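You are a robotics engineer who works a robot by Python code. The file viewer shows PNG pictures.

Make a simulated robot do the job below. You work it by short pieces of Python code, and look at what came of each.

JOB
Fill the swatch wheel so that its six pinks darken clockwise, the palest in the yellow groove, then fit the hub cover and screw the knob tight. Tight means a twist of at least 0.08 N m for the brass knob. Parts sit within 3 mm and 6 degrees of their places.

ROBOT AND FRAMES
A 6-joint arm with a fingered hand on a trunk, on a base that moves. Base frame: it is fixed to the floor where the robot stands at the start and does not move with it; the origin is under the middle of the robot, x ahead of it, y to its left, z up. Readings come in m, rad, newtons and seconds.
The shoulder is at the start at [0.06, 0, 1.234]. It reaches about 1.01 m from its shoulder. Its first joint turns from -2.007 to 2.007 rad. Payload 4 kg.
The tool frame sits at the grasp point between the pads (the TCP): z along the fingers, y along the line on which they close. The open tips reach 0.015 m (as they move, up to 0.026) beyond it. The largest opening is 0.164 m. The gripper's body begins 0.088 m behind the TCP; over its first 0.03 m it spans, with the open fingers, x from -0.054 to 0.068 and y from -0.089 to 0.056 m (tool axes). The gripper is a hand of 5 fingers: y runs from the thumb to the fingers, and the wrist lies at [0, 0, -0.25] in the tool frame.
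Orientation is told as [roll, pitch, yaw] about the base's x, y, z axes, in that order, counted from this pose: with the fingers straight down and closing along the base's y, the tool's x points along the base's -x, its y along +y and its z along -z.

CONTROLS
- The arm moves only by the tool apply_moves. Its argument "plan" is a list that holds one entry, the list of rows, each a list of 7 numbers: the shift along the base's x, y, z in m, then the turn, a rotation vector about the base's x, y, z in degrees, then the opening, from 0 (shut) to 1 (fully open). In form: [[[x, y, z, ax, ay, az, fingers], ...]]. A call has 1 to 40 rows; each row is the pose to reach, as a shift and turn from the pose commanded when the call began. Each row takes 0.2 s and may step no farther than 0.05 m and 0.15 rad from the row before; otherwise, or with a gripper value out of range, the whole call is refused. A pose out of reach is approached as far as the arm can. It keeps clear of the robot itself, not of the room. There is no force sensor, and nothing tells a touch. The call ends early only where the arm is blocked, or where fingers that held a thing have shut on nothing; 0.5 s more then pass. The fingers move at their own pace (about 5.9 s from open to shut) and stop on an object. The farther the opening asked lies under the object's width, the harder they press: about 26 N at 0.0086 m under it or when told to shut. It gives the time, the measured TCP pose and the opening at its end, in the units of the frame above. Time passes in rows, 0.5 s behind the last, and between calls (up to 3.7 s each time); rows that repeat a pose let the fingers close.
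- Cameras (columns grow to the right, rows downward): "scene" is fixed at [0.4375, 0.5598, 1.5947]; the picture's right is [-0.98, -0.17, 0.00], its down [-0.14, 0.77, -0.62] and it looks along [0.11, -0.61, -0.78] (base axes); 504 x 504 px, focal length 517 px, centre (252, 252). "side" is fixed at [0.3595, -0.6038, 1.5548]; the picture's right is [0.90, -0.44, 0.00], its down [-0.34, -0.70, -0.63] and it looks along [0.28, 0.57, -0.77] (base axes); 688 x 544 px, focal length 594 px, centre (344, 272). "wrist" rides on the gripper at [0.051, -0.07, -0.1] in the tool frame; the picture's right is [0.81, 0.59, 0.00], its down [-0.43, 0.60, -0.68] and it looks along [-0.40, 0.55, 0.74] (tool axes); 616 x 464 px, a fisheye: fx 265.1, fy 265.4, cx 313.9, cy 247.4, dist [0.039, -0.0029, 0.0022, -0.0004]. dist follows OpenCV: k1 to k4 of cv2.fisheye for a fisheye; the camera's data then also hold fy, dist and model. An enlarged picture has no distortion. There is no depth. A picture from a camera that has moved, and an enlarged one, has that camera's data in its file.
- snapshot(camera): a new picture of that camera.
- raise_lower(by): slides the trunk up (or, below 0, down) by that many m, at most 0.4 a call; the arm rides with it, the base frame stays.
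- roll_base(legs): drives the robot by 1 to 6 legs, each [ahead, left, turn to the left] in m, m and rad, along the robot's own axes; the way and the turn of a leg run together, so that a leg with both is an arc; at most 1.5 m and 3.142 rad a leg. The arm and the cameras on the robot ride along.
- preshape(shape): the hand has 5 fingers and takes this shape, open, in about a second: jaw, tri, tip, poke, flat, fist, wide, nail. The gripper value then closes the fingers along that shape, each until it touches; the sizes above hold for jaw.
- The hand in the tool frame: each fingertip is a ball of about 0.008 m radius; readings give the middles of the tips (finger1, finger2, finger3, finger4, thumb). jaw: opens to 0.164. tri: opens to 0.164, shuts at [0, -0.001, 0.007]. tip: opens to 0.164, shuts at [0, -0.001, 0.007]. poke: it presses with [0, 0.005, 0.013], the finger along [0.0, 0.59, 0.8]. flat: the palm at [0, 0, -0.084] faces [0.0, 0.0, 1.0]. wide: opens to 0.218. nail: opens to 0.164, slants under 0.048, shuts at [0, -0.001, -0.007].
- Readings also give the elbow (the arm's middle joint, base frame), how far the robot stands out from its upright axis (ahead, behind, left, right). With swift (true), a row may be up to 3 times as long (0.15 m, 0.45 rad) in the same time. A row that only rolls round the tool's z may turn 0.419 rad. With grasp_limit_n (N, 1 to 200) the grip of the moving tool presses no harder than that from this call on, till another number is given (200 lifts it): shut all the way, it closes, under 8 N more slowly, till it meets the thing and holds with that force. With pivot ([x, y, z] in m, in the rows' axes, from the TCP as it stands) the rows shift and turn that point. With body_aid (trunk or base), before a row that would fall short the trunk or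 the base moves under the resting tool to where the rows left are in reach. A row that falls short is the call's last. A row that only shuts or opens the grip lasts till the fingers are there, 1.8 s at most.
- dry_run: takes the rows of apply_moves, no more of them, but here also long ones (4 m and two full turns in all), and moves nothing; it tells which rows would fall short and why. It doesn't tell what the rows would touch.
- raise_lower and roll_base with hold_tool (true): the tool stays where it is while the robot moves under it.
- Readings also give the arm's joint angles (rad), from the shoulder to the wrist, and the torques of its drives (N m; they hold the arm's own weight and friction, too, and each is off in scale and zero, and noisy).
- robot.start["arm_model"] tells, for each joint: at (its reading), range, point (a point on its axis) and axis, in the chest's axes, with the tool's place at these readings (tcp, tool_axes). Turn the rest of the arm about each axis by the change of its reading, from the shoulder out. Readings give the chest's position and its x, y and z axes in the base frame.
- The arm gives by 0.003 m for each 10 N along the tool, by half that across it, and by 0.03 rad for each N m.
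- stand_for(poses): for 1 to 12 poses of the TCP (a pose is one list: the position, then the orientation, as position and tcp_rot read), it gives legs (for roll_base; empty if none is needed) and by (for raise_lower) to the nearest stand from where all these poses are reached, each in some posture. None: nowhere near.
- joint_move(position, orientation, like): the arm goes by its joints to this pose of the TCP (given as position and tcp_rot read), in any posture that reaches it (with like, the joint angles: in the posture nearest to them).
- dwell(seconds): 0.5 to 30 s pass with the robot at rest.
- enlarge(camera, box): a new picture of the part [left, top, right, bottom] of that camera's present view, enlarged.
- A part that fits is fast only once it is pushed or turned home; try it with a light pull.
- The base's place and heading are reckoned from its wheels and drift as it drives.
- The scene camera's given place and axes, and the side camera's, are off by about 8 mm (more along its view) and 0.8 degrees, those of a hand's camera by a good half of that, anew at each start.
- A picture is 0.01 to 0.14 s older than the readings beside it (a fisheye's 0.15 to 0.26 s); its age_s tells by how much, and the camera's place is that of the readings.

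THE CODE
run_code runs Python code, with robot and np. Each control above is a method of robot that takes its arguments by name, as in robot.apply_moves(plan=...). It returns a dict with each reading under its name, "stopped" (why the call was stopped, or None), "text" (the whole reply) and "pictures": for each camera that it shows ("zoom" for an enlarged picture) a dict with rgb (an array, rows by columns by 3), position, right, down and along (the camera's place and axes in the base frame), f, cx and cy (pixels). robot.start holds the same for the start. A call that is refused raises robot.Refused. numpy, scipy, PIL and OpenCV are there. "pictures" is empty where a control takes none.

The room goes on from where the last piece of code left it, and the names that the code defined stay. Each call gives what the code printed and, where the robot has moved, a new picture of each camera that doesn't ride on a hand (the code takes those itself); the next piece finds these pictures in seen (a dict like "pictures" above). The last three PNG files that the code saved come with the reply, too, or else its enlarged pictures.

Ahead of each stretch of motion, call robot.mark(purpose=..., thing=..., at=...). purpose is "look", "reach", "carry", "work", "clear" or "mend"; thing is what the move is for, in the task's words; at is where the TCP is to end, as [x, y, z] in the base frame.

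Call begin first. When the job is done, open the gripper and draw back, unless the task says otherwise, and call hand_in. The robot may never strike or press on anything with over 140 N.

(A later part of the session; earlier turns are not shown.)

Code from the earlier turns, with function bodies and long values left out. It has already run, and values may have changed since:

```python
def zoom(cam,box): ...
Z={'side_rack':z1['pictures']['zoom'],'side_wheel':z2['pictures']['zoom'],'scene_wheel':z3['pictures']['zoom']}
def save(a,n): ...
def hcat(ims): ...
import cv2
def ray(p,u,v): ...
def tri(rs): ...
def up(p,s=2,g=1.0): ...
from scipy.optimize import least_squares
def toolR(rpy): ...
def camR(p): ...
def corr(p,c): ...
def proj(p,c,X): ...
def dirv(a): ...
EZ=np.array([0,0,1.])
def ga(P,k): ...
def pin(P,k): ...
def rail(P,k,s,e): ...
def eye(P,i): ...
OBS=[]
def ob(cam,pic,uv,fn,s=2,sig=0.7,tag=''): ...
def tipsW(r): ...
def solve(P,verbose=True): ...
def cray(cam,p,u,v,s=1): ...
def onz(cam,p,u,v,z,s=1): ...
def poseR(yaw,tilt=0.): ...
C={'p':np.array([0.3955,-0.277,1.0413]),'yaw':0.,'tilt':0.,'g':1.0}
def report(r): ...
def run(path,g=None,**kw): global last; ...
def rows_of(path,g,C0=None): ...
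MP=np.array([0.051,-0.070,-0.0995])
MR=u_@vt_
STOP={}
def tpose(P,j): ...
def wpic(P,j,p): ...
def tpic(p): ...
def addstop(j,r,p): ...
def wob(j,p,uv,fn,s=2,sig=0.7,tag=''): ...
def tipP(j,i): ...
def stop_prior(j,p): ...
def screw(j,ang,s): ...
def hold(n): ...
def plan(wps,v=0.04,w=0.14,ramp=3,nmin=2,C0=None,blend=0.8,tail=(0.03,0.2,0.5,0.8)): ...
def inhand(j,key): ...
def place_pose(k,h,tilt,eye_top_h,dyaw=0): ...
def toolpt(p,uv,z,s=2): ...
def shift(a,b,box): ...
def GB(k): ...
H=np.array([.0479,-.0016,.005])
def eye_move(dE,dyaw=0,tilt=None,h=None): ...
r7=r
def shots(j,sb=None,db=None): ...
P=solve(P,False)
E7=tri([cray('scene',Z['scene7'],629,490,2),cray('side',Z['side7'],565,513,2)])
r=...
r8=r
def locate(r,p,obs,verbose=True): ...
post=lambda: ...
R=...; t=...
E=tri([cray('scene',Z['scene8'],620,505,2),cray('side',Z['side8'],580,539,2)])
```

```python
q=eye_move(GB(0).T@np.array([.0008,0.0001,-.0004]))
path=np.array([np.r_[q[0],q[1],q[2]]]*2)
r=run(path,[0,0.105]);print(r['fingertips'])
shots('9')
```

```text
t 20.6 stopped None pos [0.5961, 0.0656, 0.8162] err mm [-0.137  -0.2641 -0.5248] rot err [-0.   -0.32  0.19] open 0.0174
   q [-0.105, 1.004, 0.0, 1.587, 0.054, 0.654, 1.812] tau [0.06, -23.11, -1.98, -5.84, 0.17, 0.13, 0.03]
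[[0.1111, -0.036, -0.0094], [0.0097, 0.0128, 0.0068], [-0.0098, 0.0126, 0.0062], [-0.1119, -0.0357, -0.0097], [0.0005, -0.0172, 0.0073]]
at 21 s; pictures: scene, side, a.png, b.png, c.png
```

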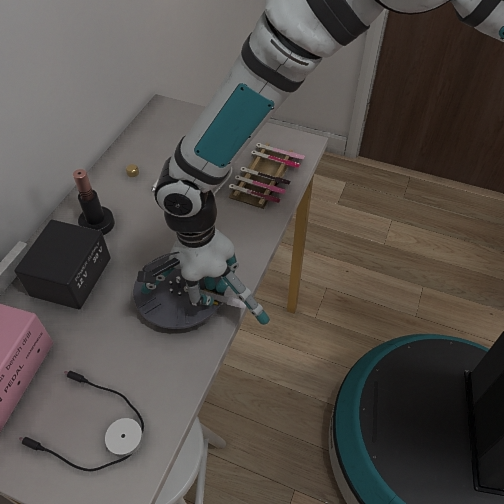

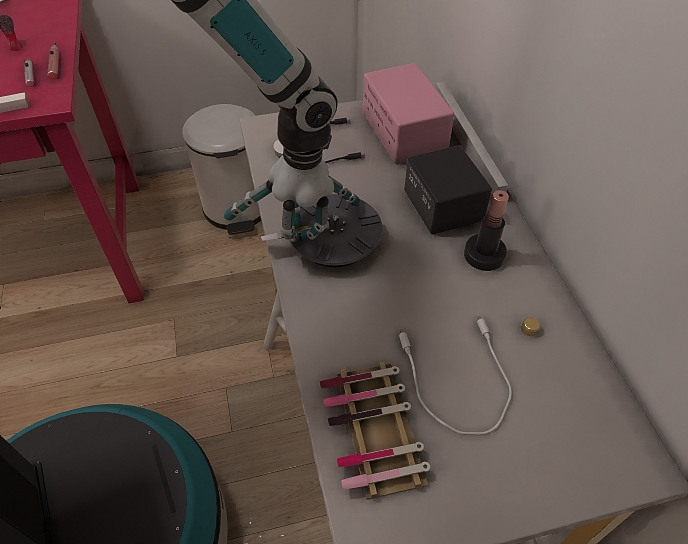

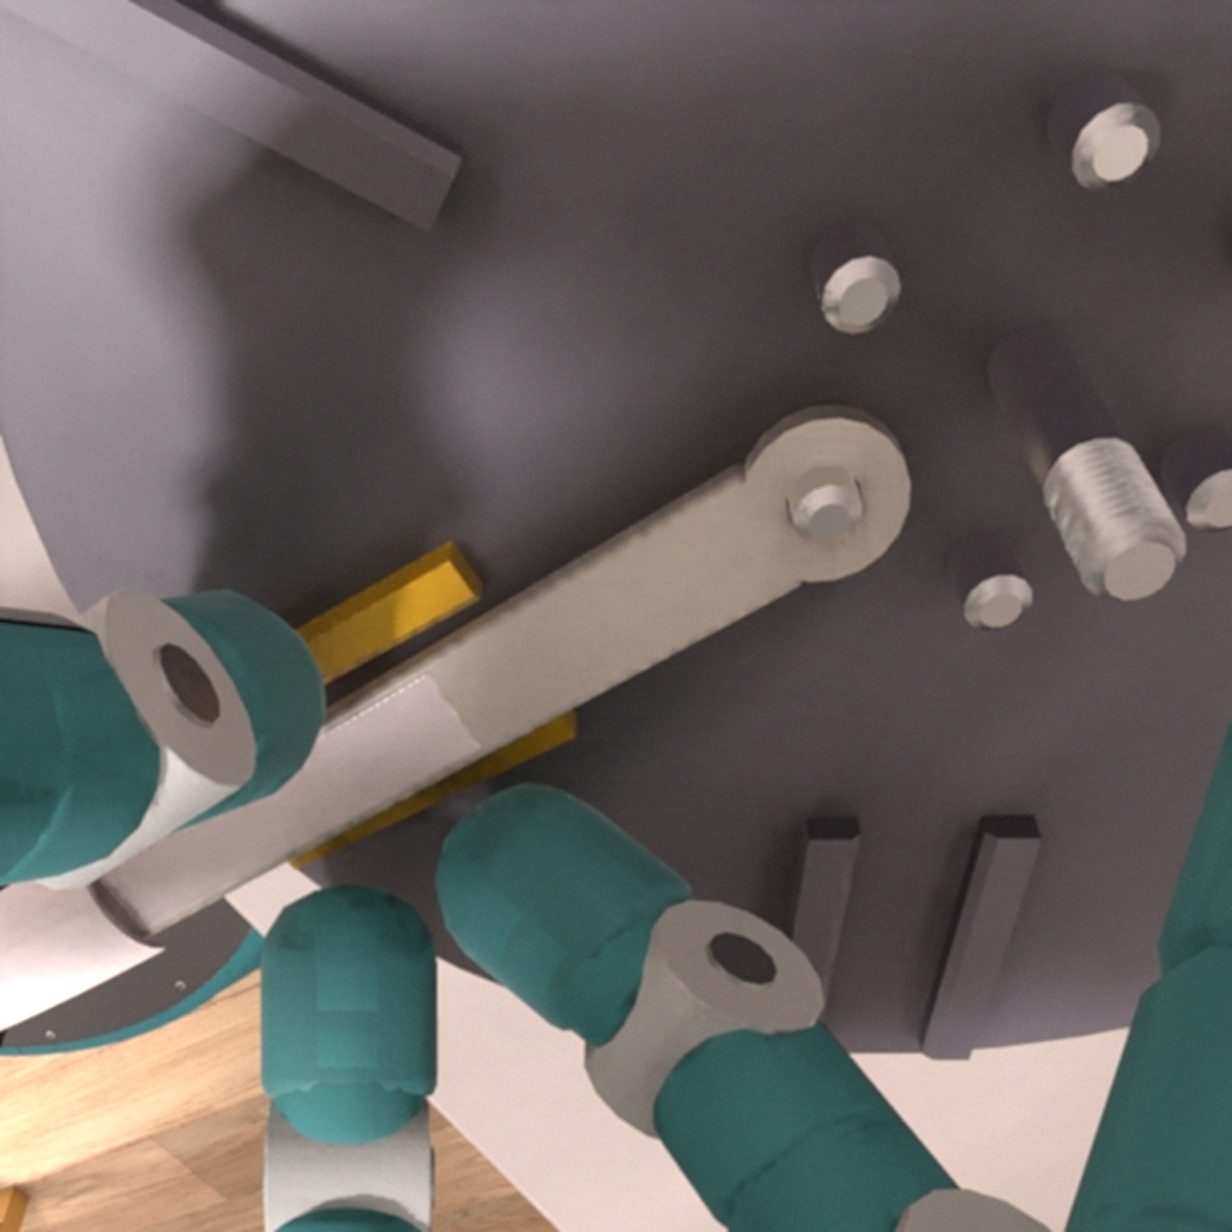

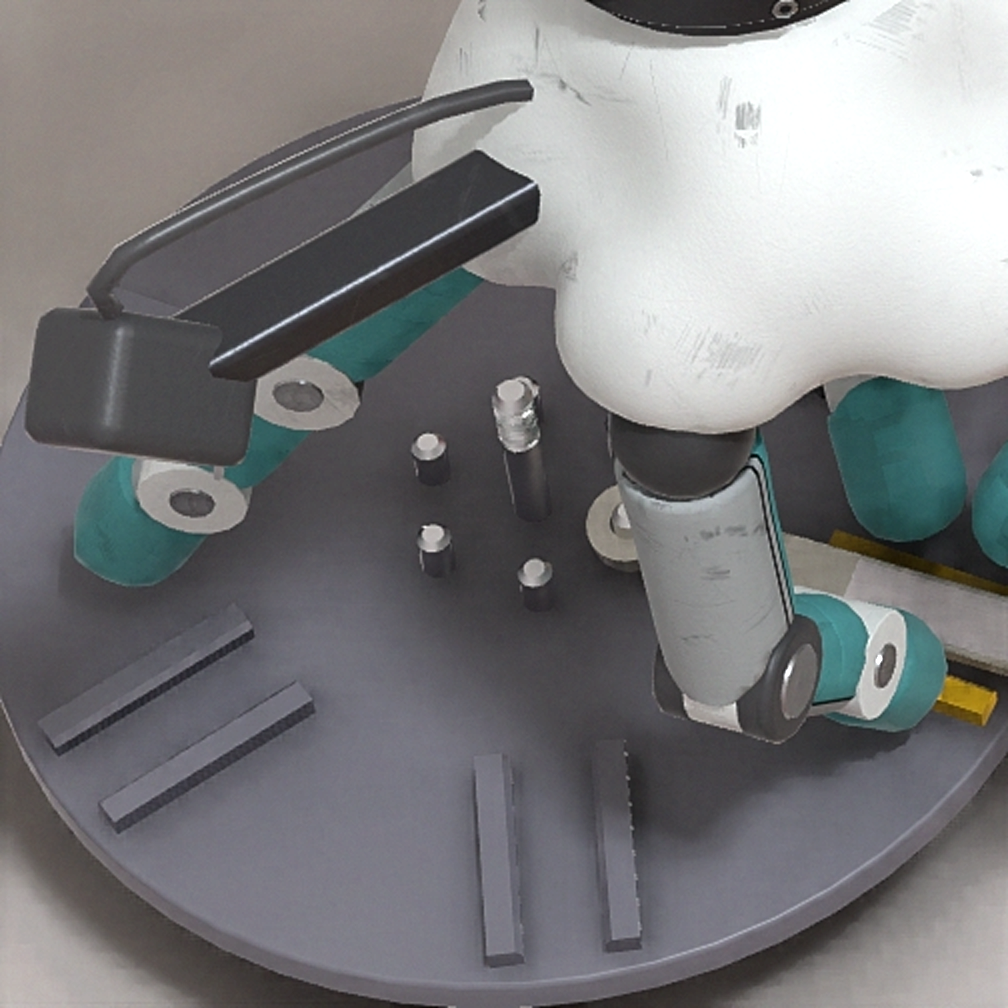

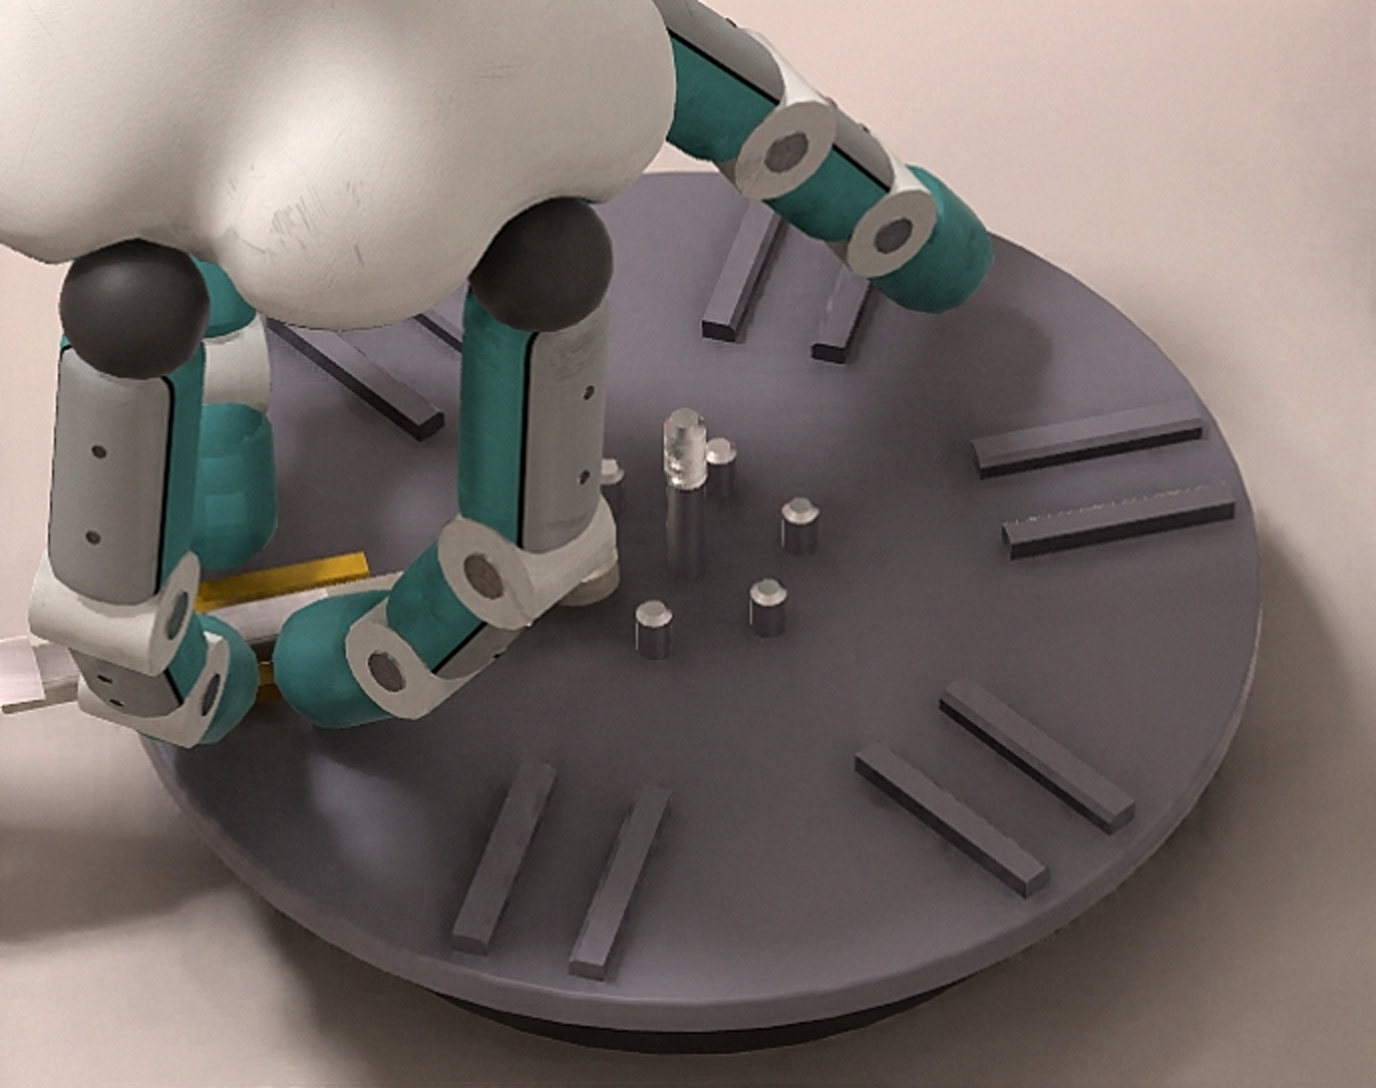

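```python
r9=last
t,R=locate(r9,Z['w9'],[(pin(P,1),(864,302)),(pin(P,2),(1121,156)),(pin(P,5),(1001,607)),(post(),(1139,571)),(pin(P,0),(829,517))])
def wp(t,R,p):
    M=R@MR;return dict(position=t+R@MP,right=M[:,0],down=M[:,1],along=M[:,2],f=p['f'],cx=p['cx'],cy=p['cy'])
w=wp(t,R,Z['w9']);F=lambda k:np.r_[pin(P,k)[:2],P['wc'][2]]
N=tri([cray('side',Z['side9'],45,700,2),cray('wrist',w,164,948,2)]);print(N,GB(0)@(N[0]-F(0))*1000)
N=tri([cray('scene',Z['scene9'],858,561,2),cray('wrist',w,480,749,2)]);print(N,GB(0)@(N[0]-F(0))*1000)
N=tri([cray('side',Z['side9'],327,586,2),cray('wrist',w,428,676,2)]);print(N,GB(0)@(N[0]-F(0))*1000)
print('tips',((t+np.array(r9['fingertips'])@R.T)-F(0))@GB(0).T*1000)
Z['scene9c']=zoom('scene',[195,275,255,335]);Z['side9c']=zoom('side',[255,212,320,263])
save(up(Z['scene9c'],2,1.8),'a.png');save(up(Z['side9c'],2,1.8),'b.png')
```

```text
locate res 1.9 true-cmd [-0.3645  0.052   0.6003] true-read [-0.2275  0.3161  1.1251]
(array([0.5632, 0.0656, 0.8049]), [0.0002, 0.0002]) [79.6518 10.1217  7.9672]
(array([0.6072, 0.0619, 0.8044]), [0.0003, 0.0003]) [35.8444  4.856   7.4866]
(array([0.6087, 0.07  , 0.803 ]), [0.0002, 0.0002]) [35.9538 -3.3732  6.0622]
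tips [[-62.9384 -35.2063  17.5832]
 [ 38.5374  15.8168  12.569 ]
 [ 57.854   16.0395  15.3023]
 [158.6262 -30.0604  42.3183]
 [ 48.3889 -13.9751  13.0946]]
at 21 s; pictures: a.png, b.png
```

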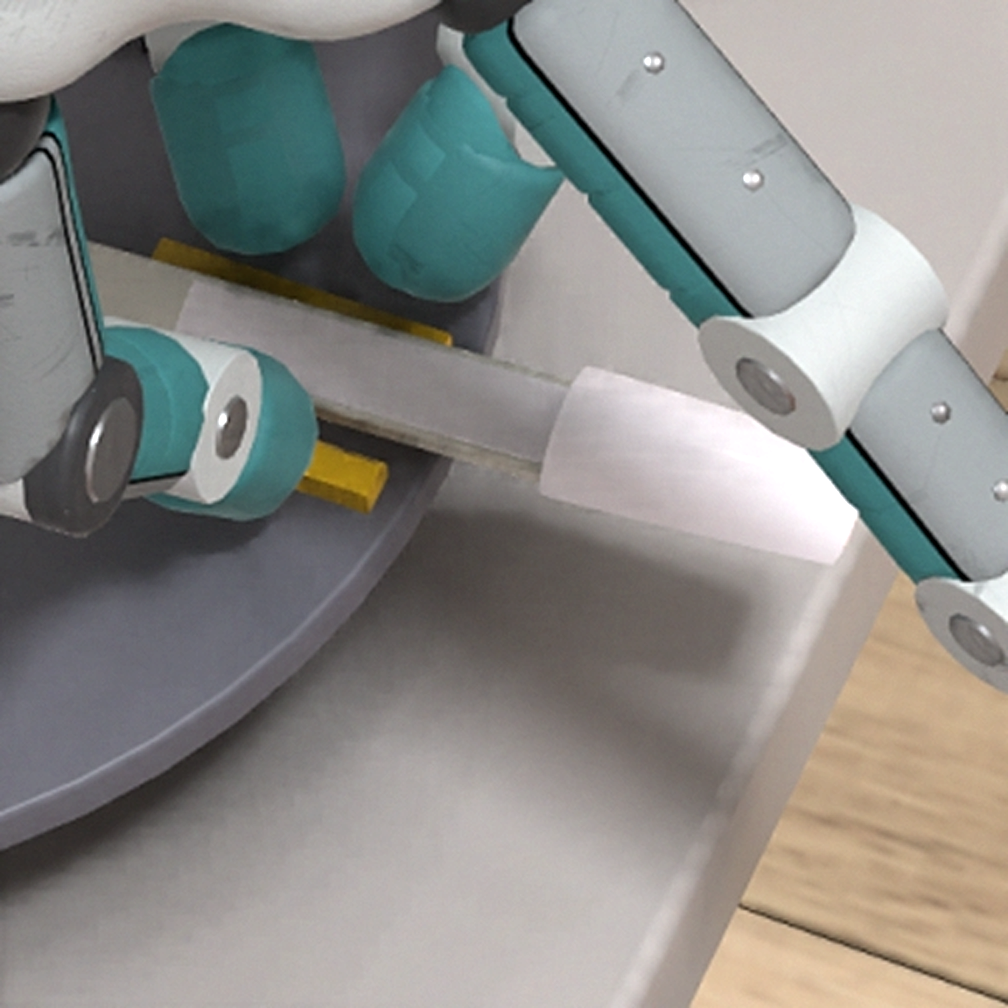

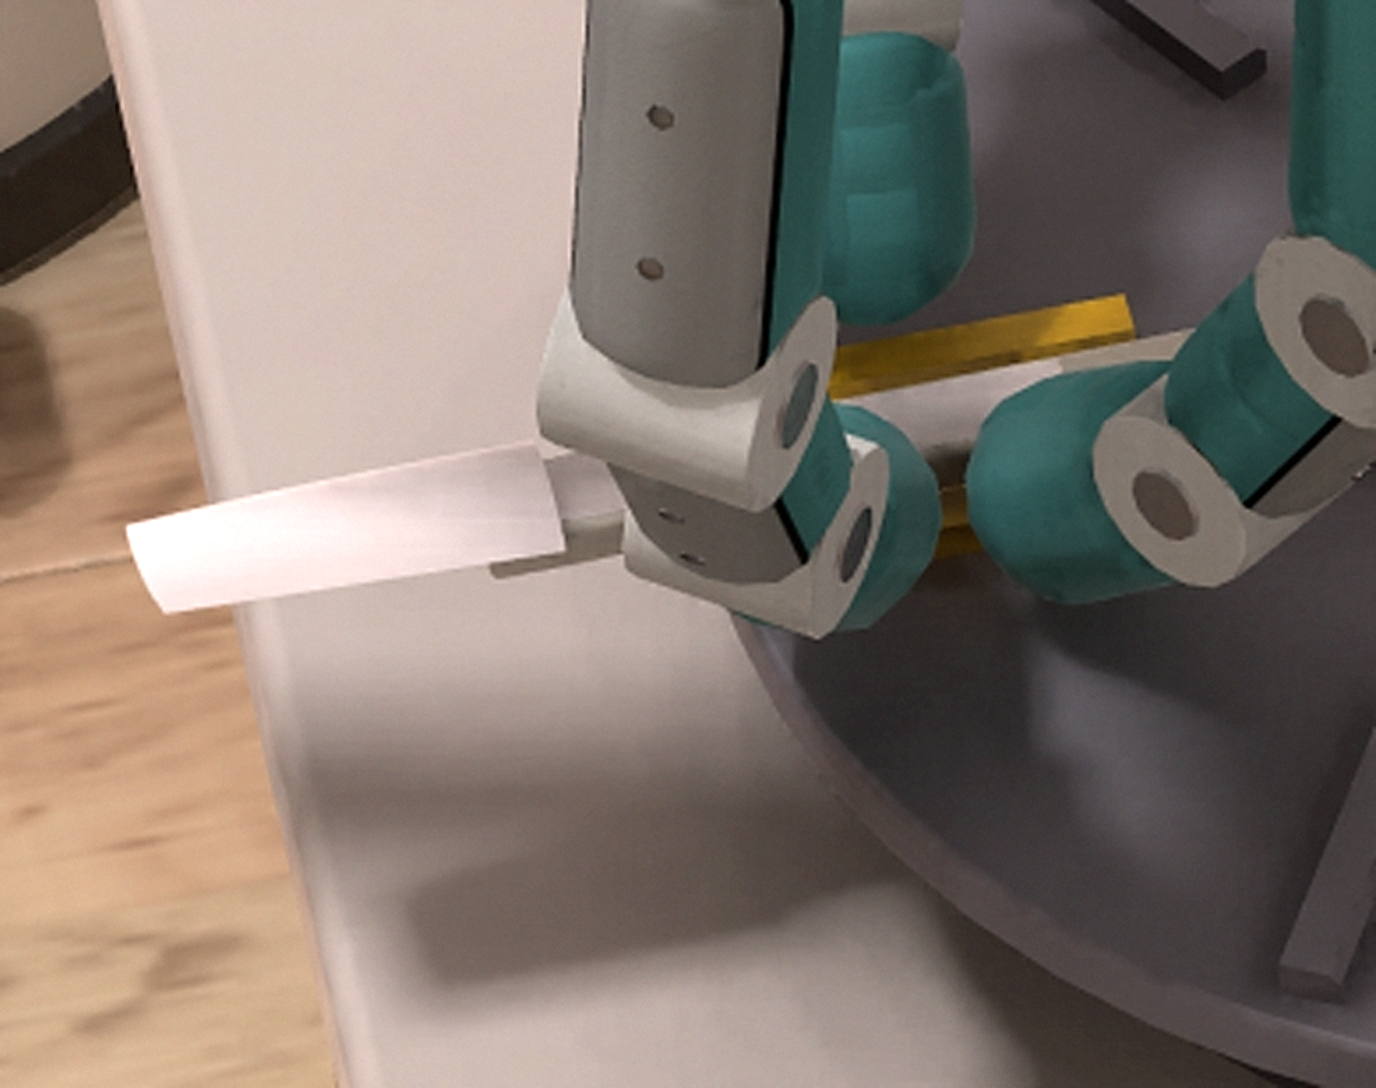

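```python
HB=np.array([0,0,.007])
q1=eye_move([0,0,-.0017],0,1.0,h=HB);q2=eye_move(GB(0).T@np.array([0,-.0047,-.0017]),0,0,h=HB)
robot.mark(purpose='mend',thing='palest pink swatch',at=[float(x) for x in q2[0]])
r=run(plan([q1,q2],v=0.002,w=0.04,ramp=2,tail=(0.05,0.5),blend=0.3));r10=r
shots('10')
```

```text
t 22.5 stopped None pos [0.5957, 0.0701, 0.814] err mm [-0.7034 -0.5131 -1.0698] rot err [0.03 0.17 0.26] open 0.0175
   q [-0.129, 0.965, 0.0, 1.681, 0.0, 0.497, 1.88] tau [-1.99, -22.77, -1.91, -6.2, 0.63, -0.5, 0.03]
at 22 s; pictures: scene, side, a.png, b.png, c.png
```

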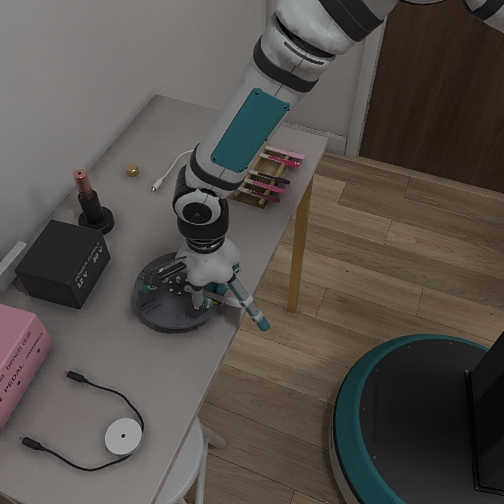

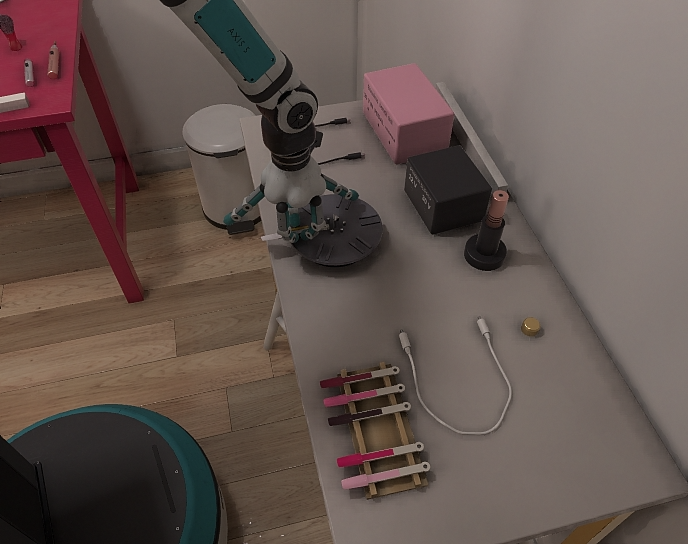

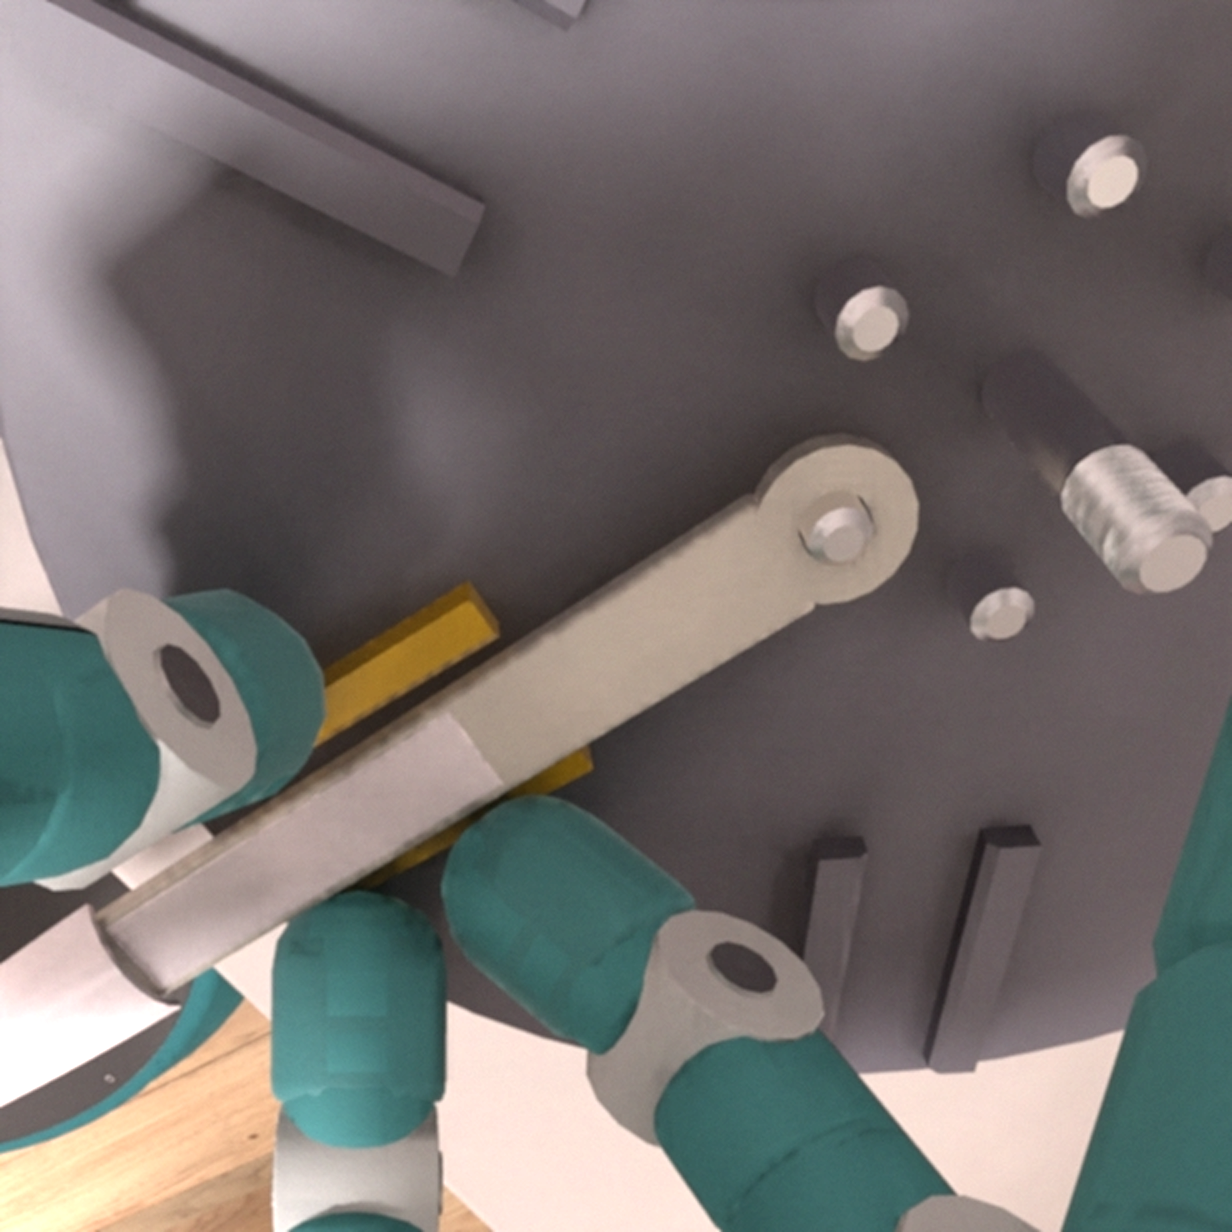

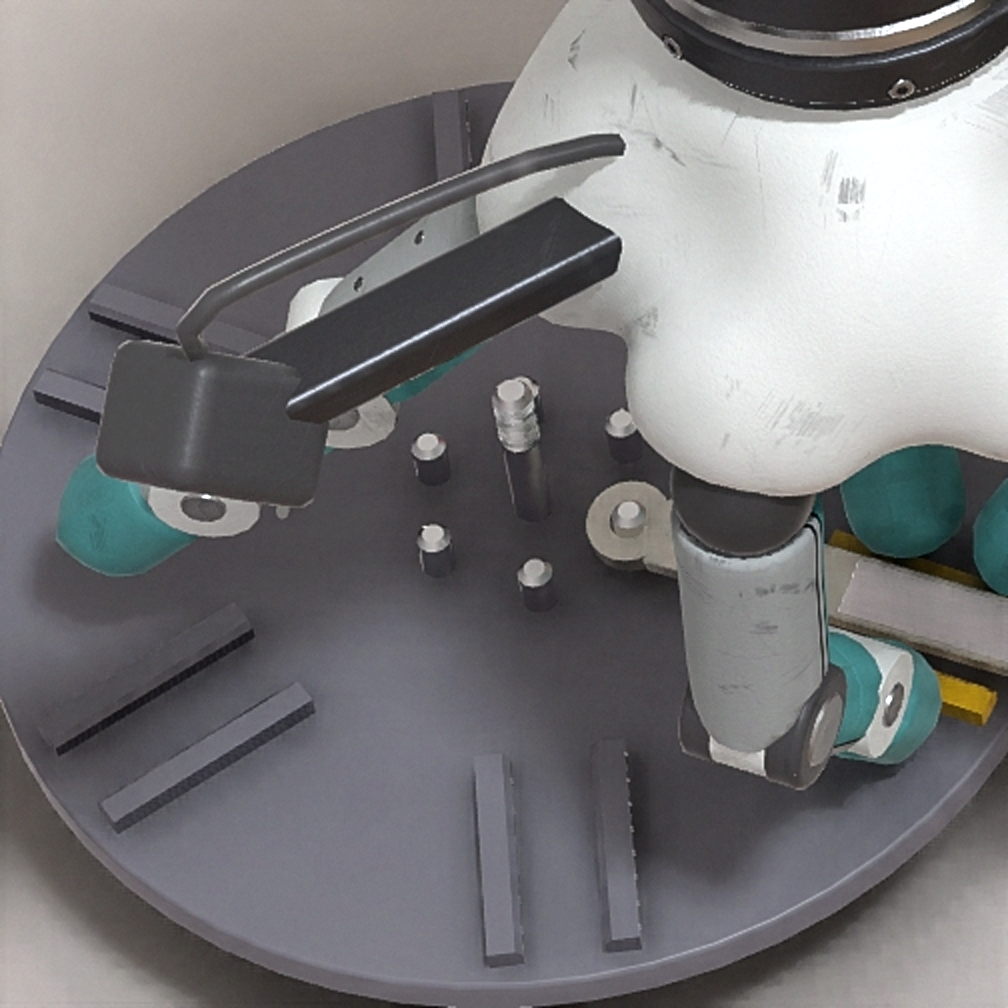

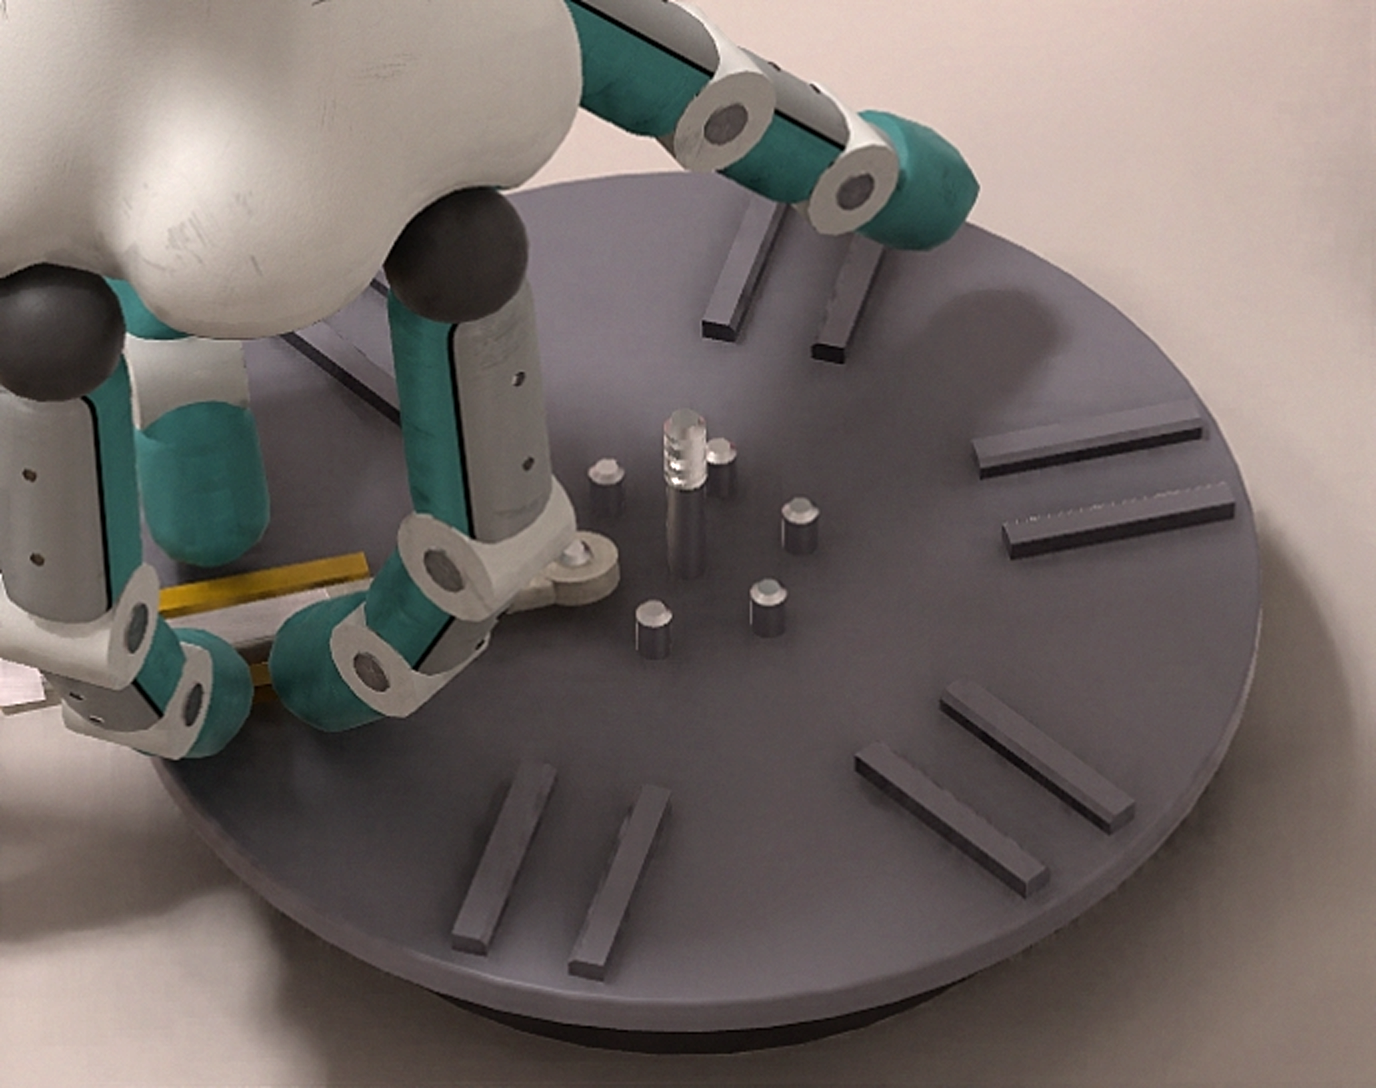

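```python
print(r10['fingertips'])
t,R=locate(r10,Z['w10'],[(pin(P,1),(876,329)),(pin(P,2),(1113,183)),(pin(P,5),(1006,619)),(post(),(1174,561)),(pin(P,0),(843,540))])
print('tips',((t+np.array(r10['fingertips'])@R.T)-F(0))@GB(0).T*1000)
print('tips read',(tipsW(r10)-F(0))@GB(0).T*1000)
w=wp(t,R,Z['w10'])
N=tri([cray('scene',Z['scene10'],857,560,2),cray('wrist',w,505,783,2)]);print(N,GB(0)@(N[0]-F(0))*1000)
N=tri([cray('side',Z['side10'],327,586,2),cray('wrist',w,448,712,2),cray('scene',Z['scene10'],838,609,2)]);print(N,GB(0)@(N[0]-F(0))*1000)
Z['scene10c']=zoom('scene',[190,275,250,335]);Z['side10c']=zoom('side',[255,212,320,263])
def overlay(cam,p,pts,g=1.8,rad=.008):
    im=up(p,2,g)
    for X in pts:
        o,Rc=corr(p,P[cam]);cv2.circle(im,tuple((proj(p,P[cam],X)*2).round().astype(int)),int(rad*2*p['f']/((X-o)@Rc[:,2])),(255,255,0),1)
    return im
tp=t+np.array(r10['fingertips'])@R.T
save(overlay('scene',Z['scene10c'],tp),'a.png');save(overlay('side',Z['side10c'],tp),'b.png')
```

```text
[[0.1111, -0.036, -0.0094], [0.0099, 0.016, 0.0072], [-0.0103, 0.0154, 0.007], [-0.1112, -0.0366, -0.0088], [0.0005, -0.0172, 0.0073]]
locate res 0.9 true-cmd [-1.0444 -0.751  -0.5226] true-read [-0.341  -0.2379  0.5472]
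tips [[-61.2925 -39.0263  26.5963]
 [ 38.7769  15.2435  10.4133]
 [ 58.9845  15.0933  10.6784]
 [160.9664 -34.6733  26.723 ]
 [ 48.9146 -17.7387  10.2894]]
tips read [[-61.5508 -39.387   26.1387]
 [ 38.4784  14.9231   9.8424]
 [ 58.6862  14.7868  10.103 ]
 [160.7052 -34.8848  26.2056]
 [ 48.6382 -18.0524   9.7706]]
(array([0.6074, 0.0617, 0.8042]), [0.0002, 0.0002]) [35.5771  4.9928  7.3094]
(array([0.6087, 0.0702, 0.8028]), [0.0003, 0.0002, 0.0002]) [36.0431 -3.5072  5.8341]
at 22 s; pictures: a.png, b.png
```

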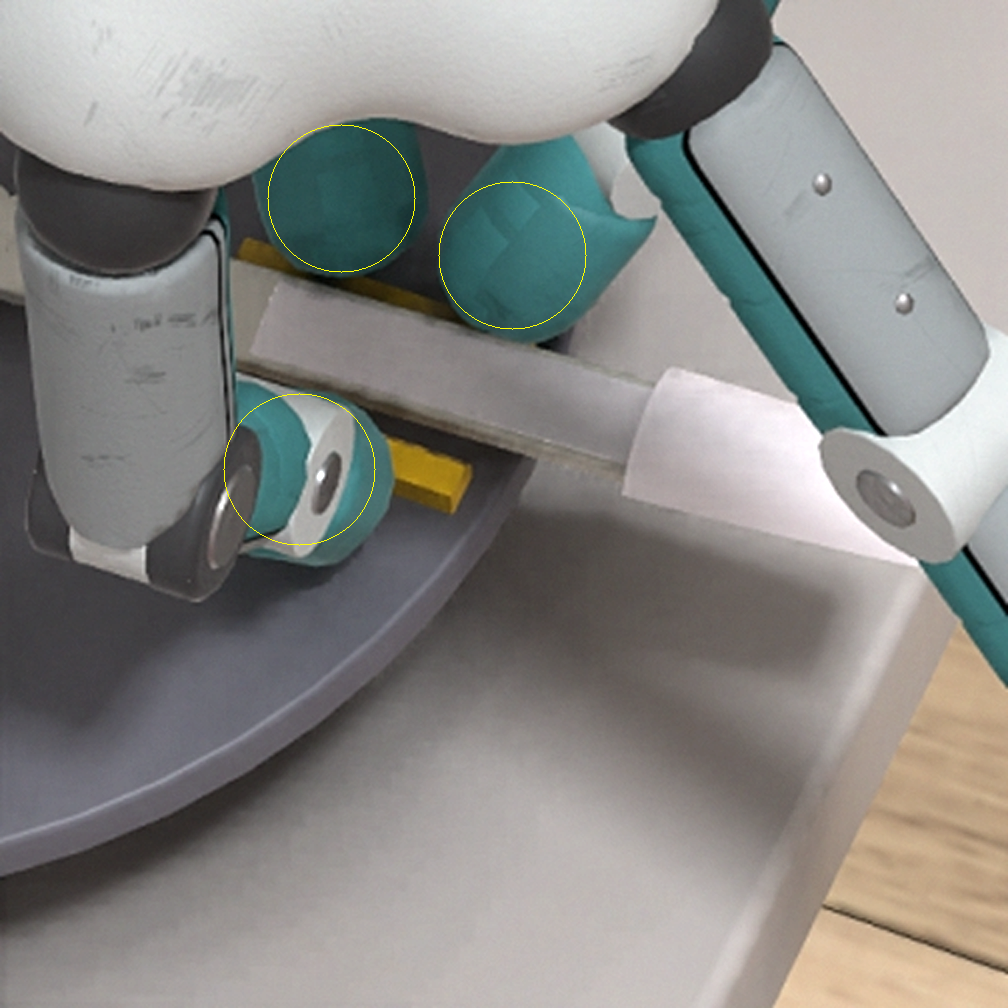

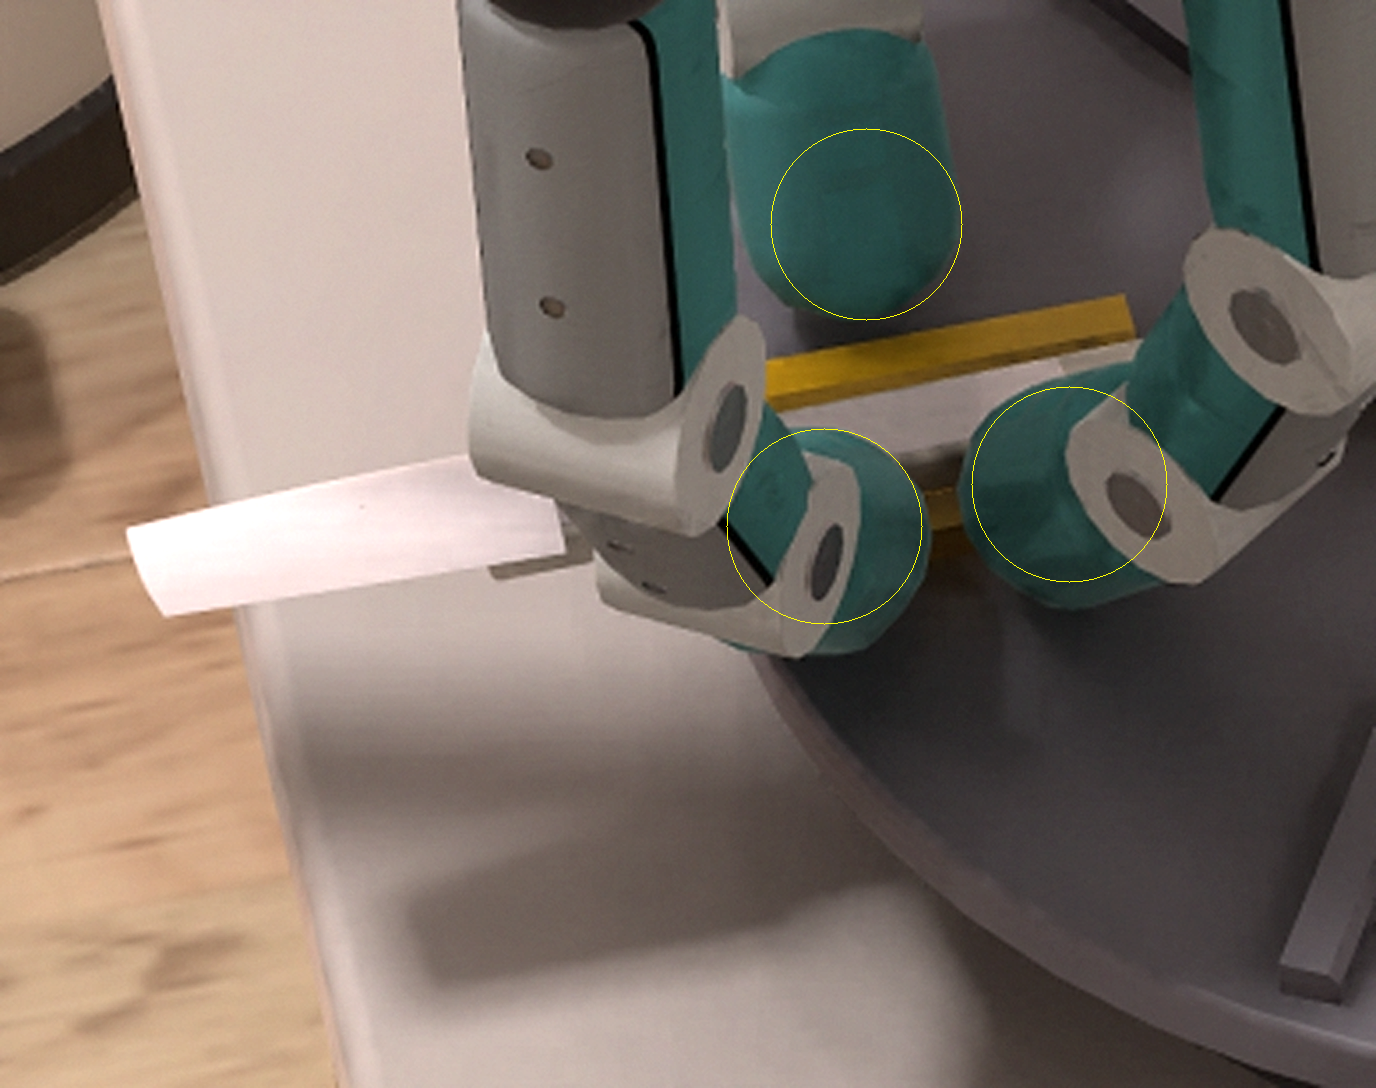

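```python
q1=eye_move(GB(0).T@np.array([0,0,.0016]),h=HB);q2=eye_move(GB(0).T@np.array([0,-.0009,.0017]),h=HB)
r=run(plan([q1,q2],v=0.0008,ramp=1,tail=(0.05,0.5),blend=0.2));r11=r;print(r['fingertips'])
shots('11')
```

```text
t 23.6 stopped None pos [0.5961, 0.0713, 0.8148] err mm [-0.4845 -0.1947 -1.9698] rot err [0.14 0.15 0.26] open 0.0172
   q [-0.133, 0.962, 0.0, 1.681, 0.005, 0.499, 1.88] tau [0.48, -22.75, -1.95, -5.28, 0.22, 0.0, 0.01]
[[0.1111, -0.036, -0.0094], [0.009, 0.011, 0.0065], [-0.01, 0.0128, 0.006], [-0.1112, -0.0366, -0.0088], [0.0005, -0.0172, 0.0073]]
at 24 s; pictures: scene, side, a.png, b.png, c.png
```

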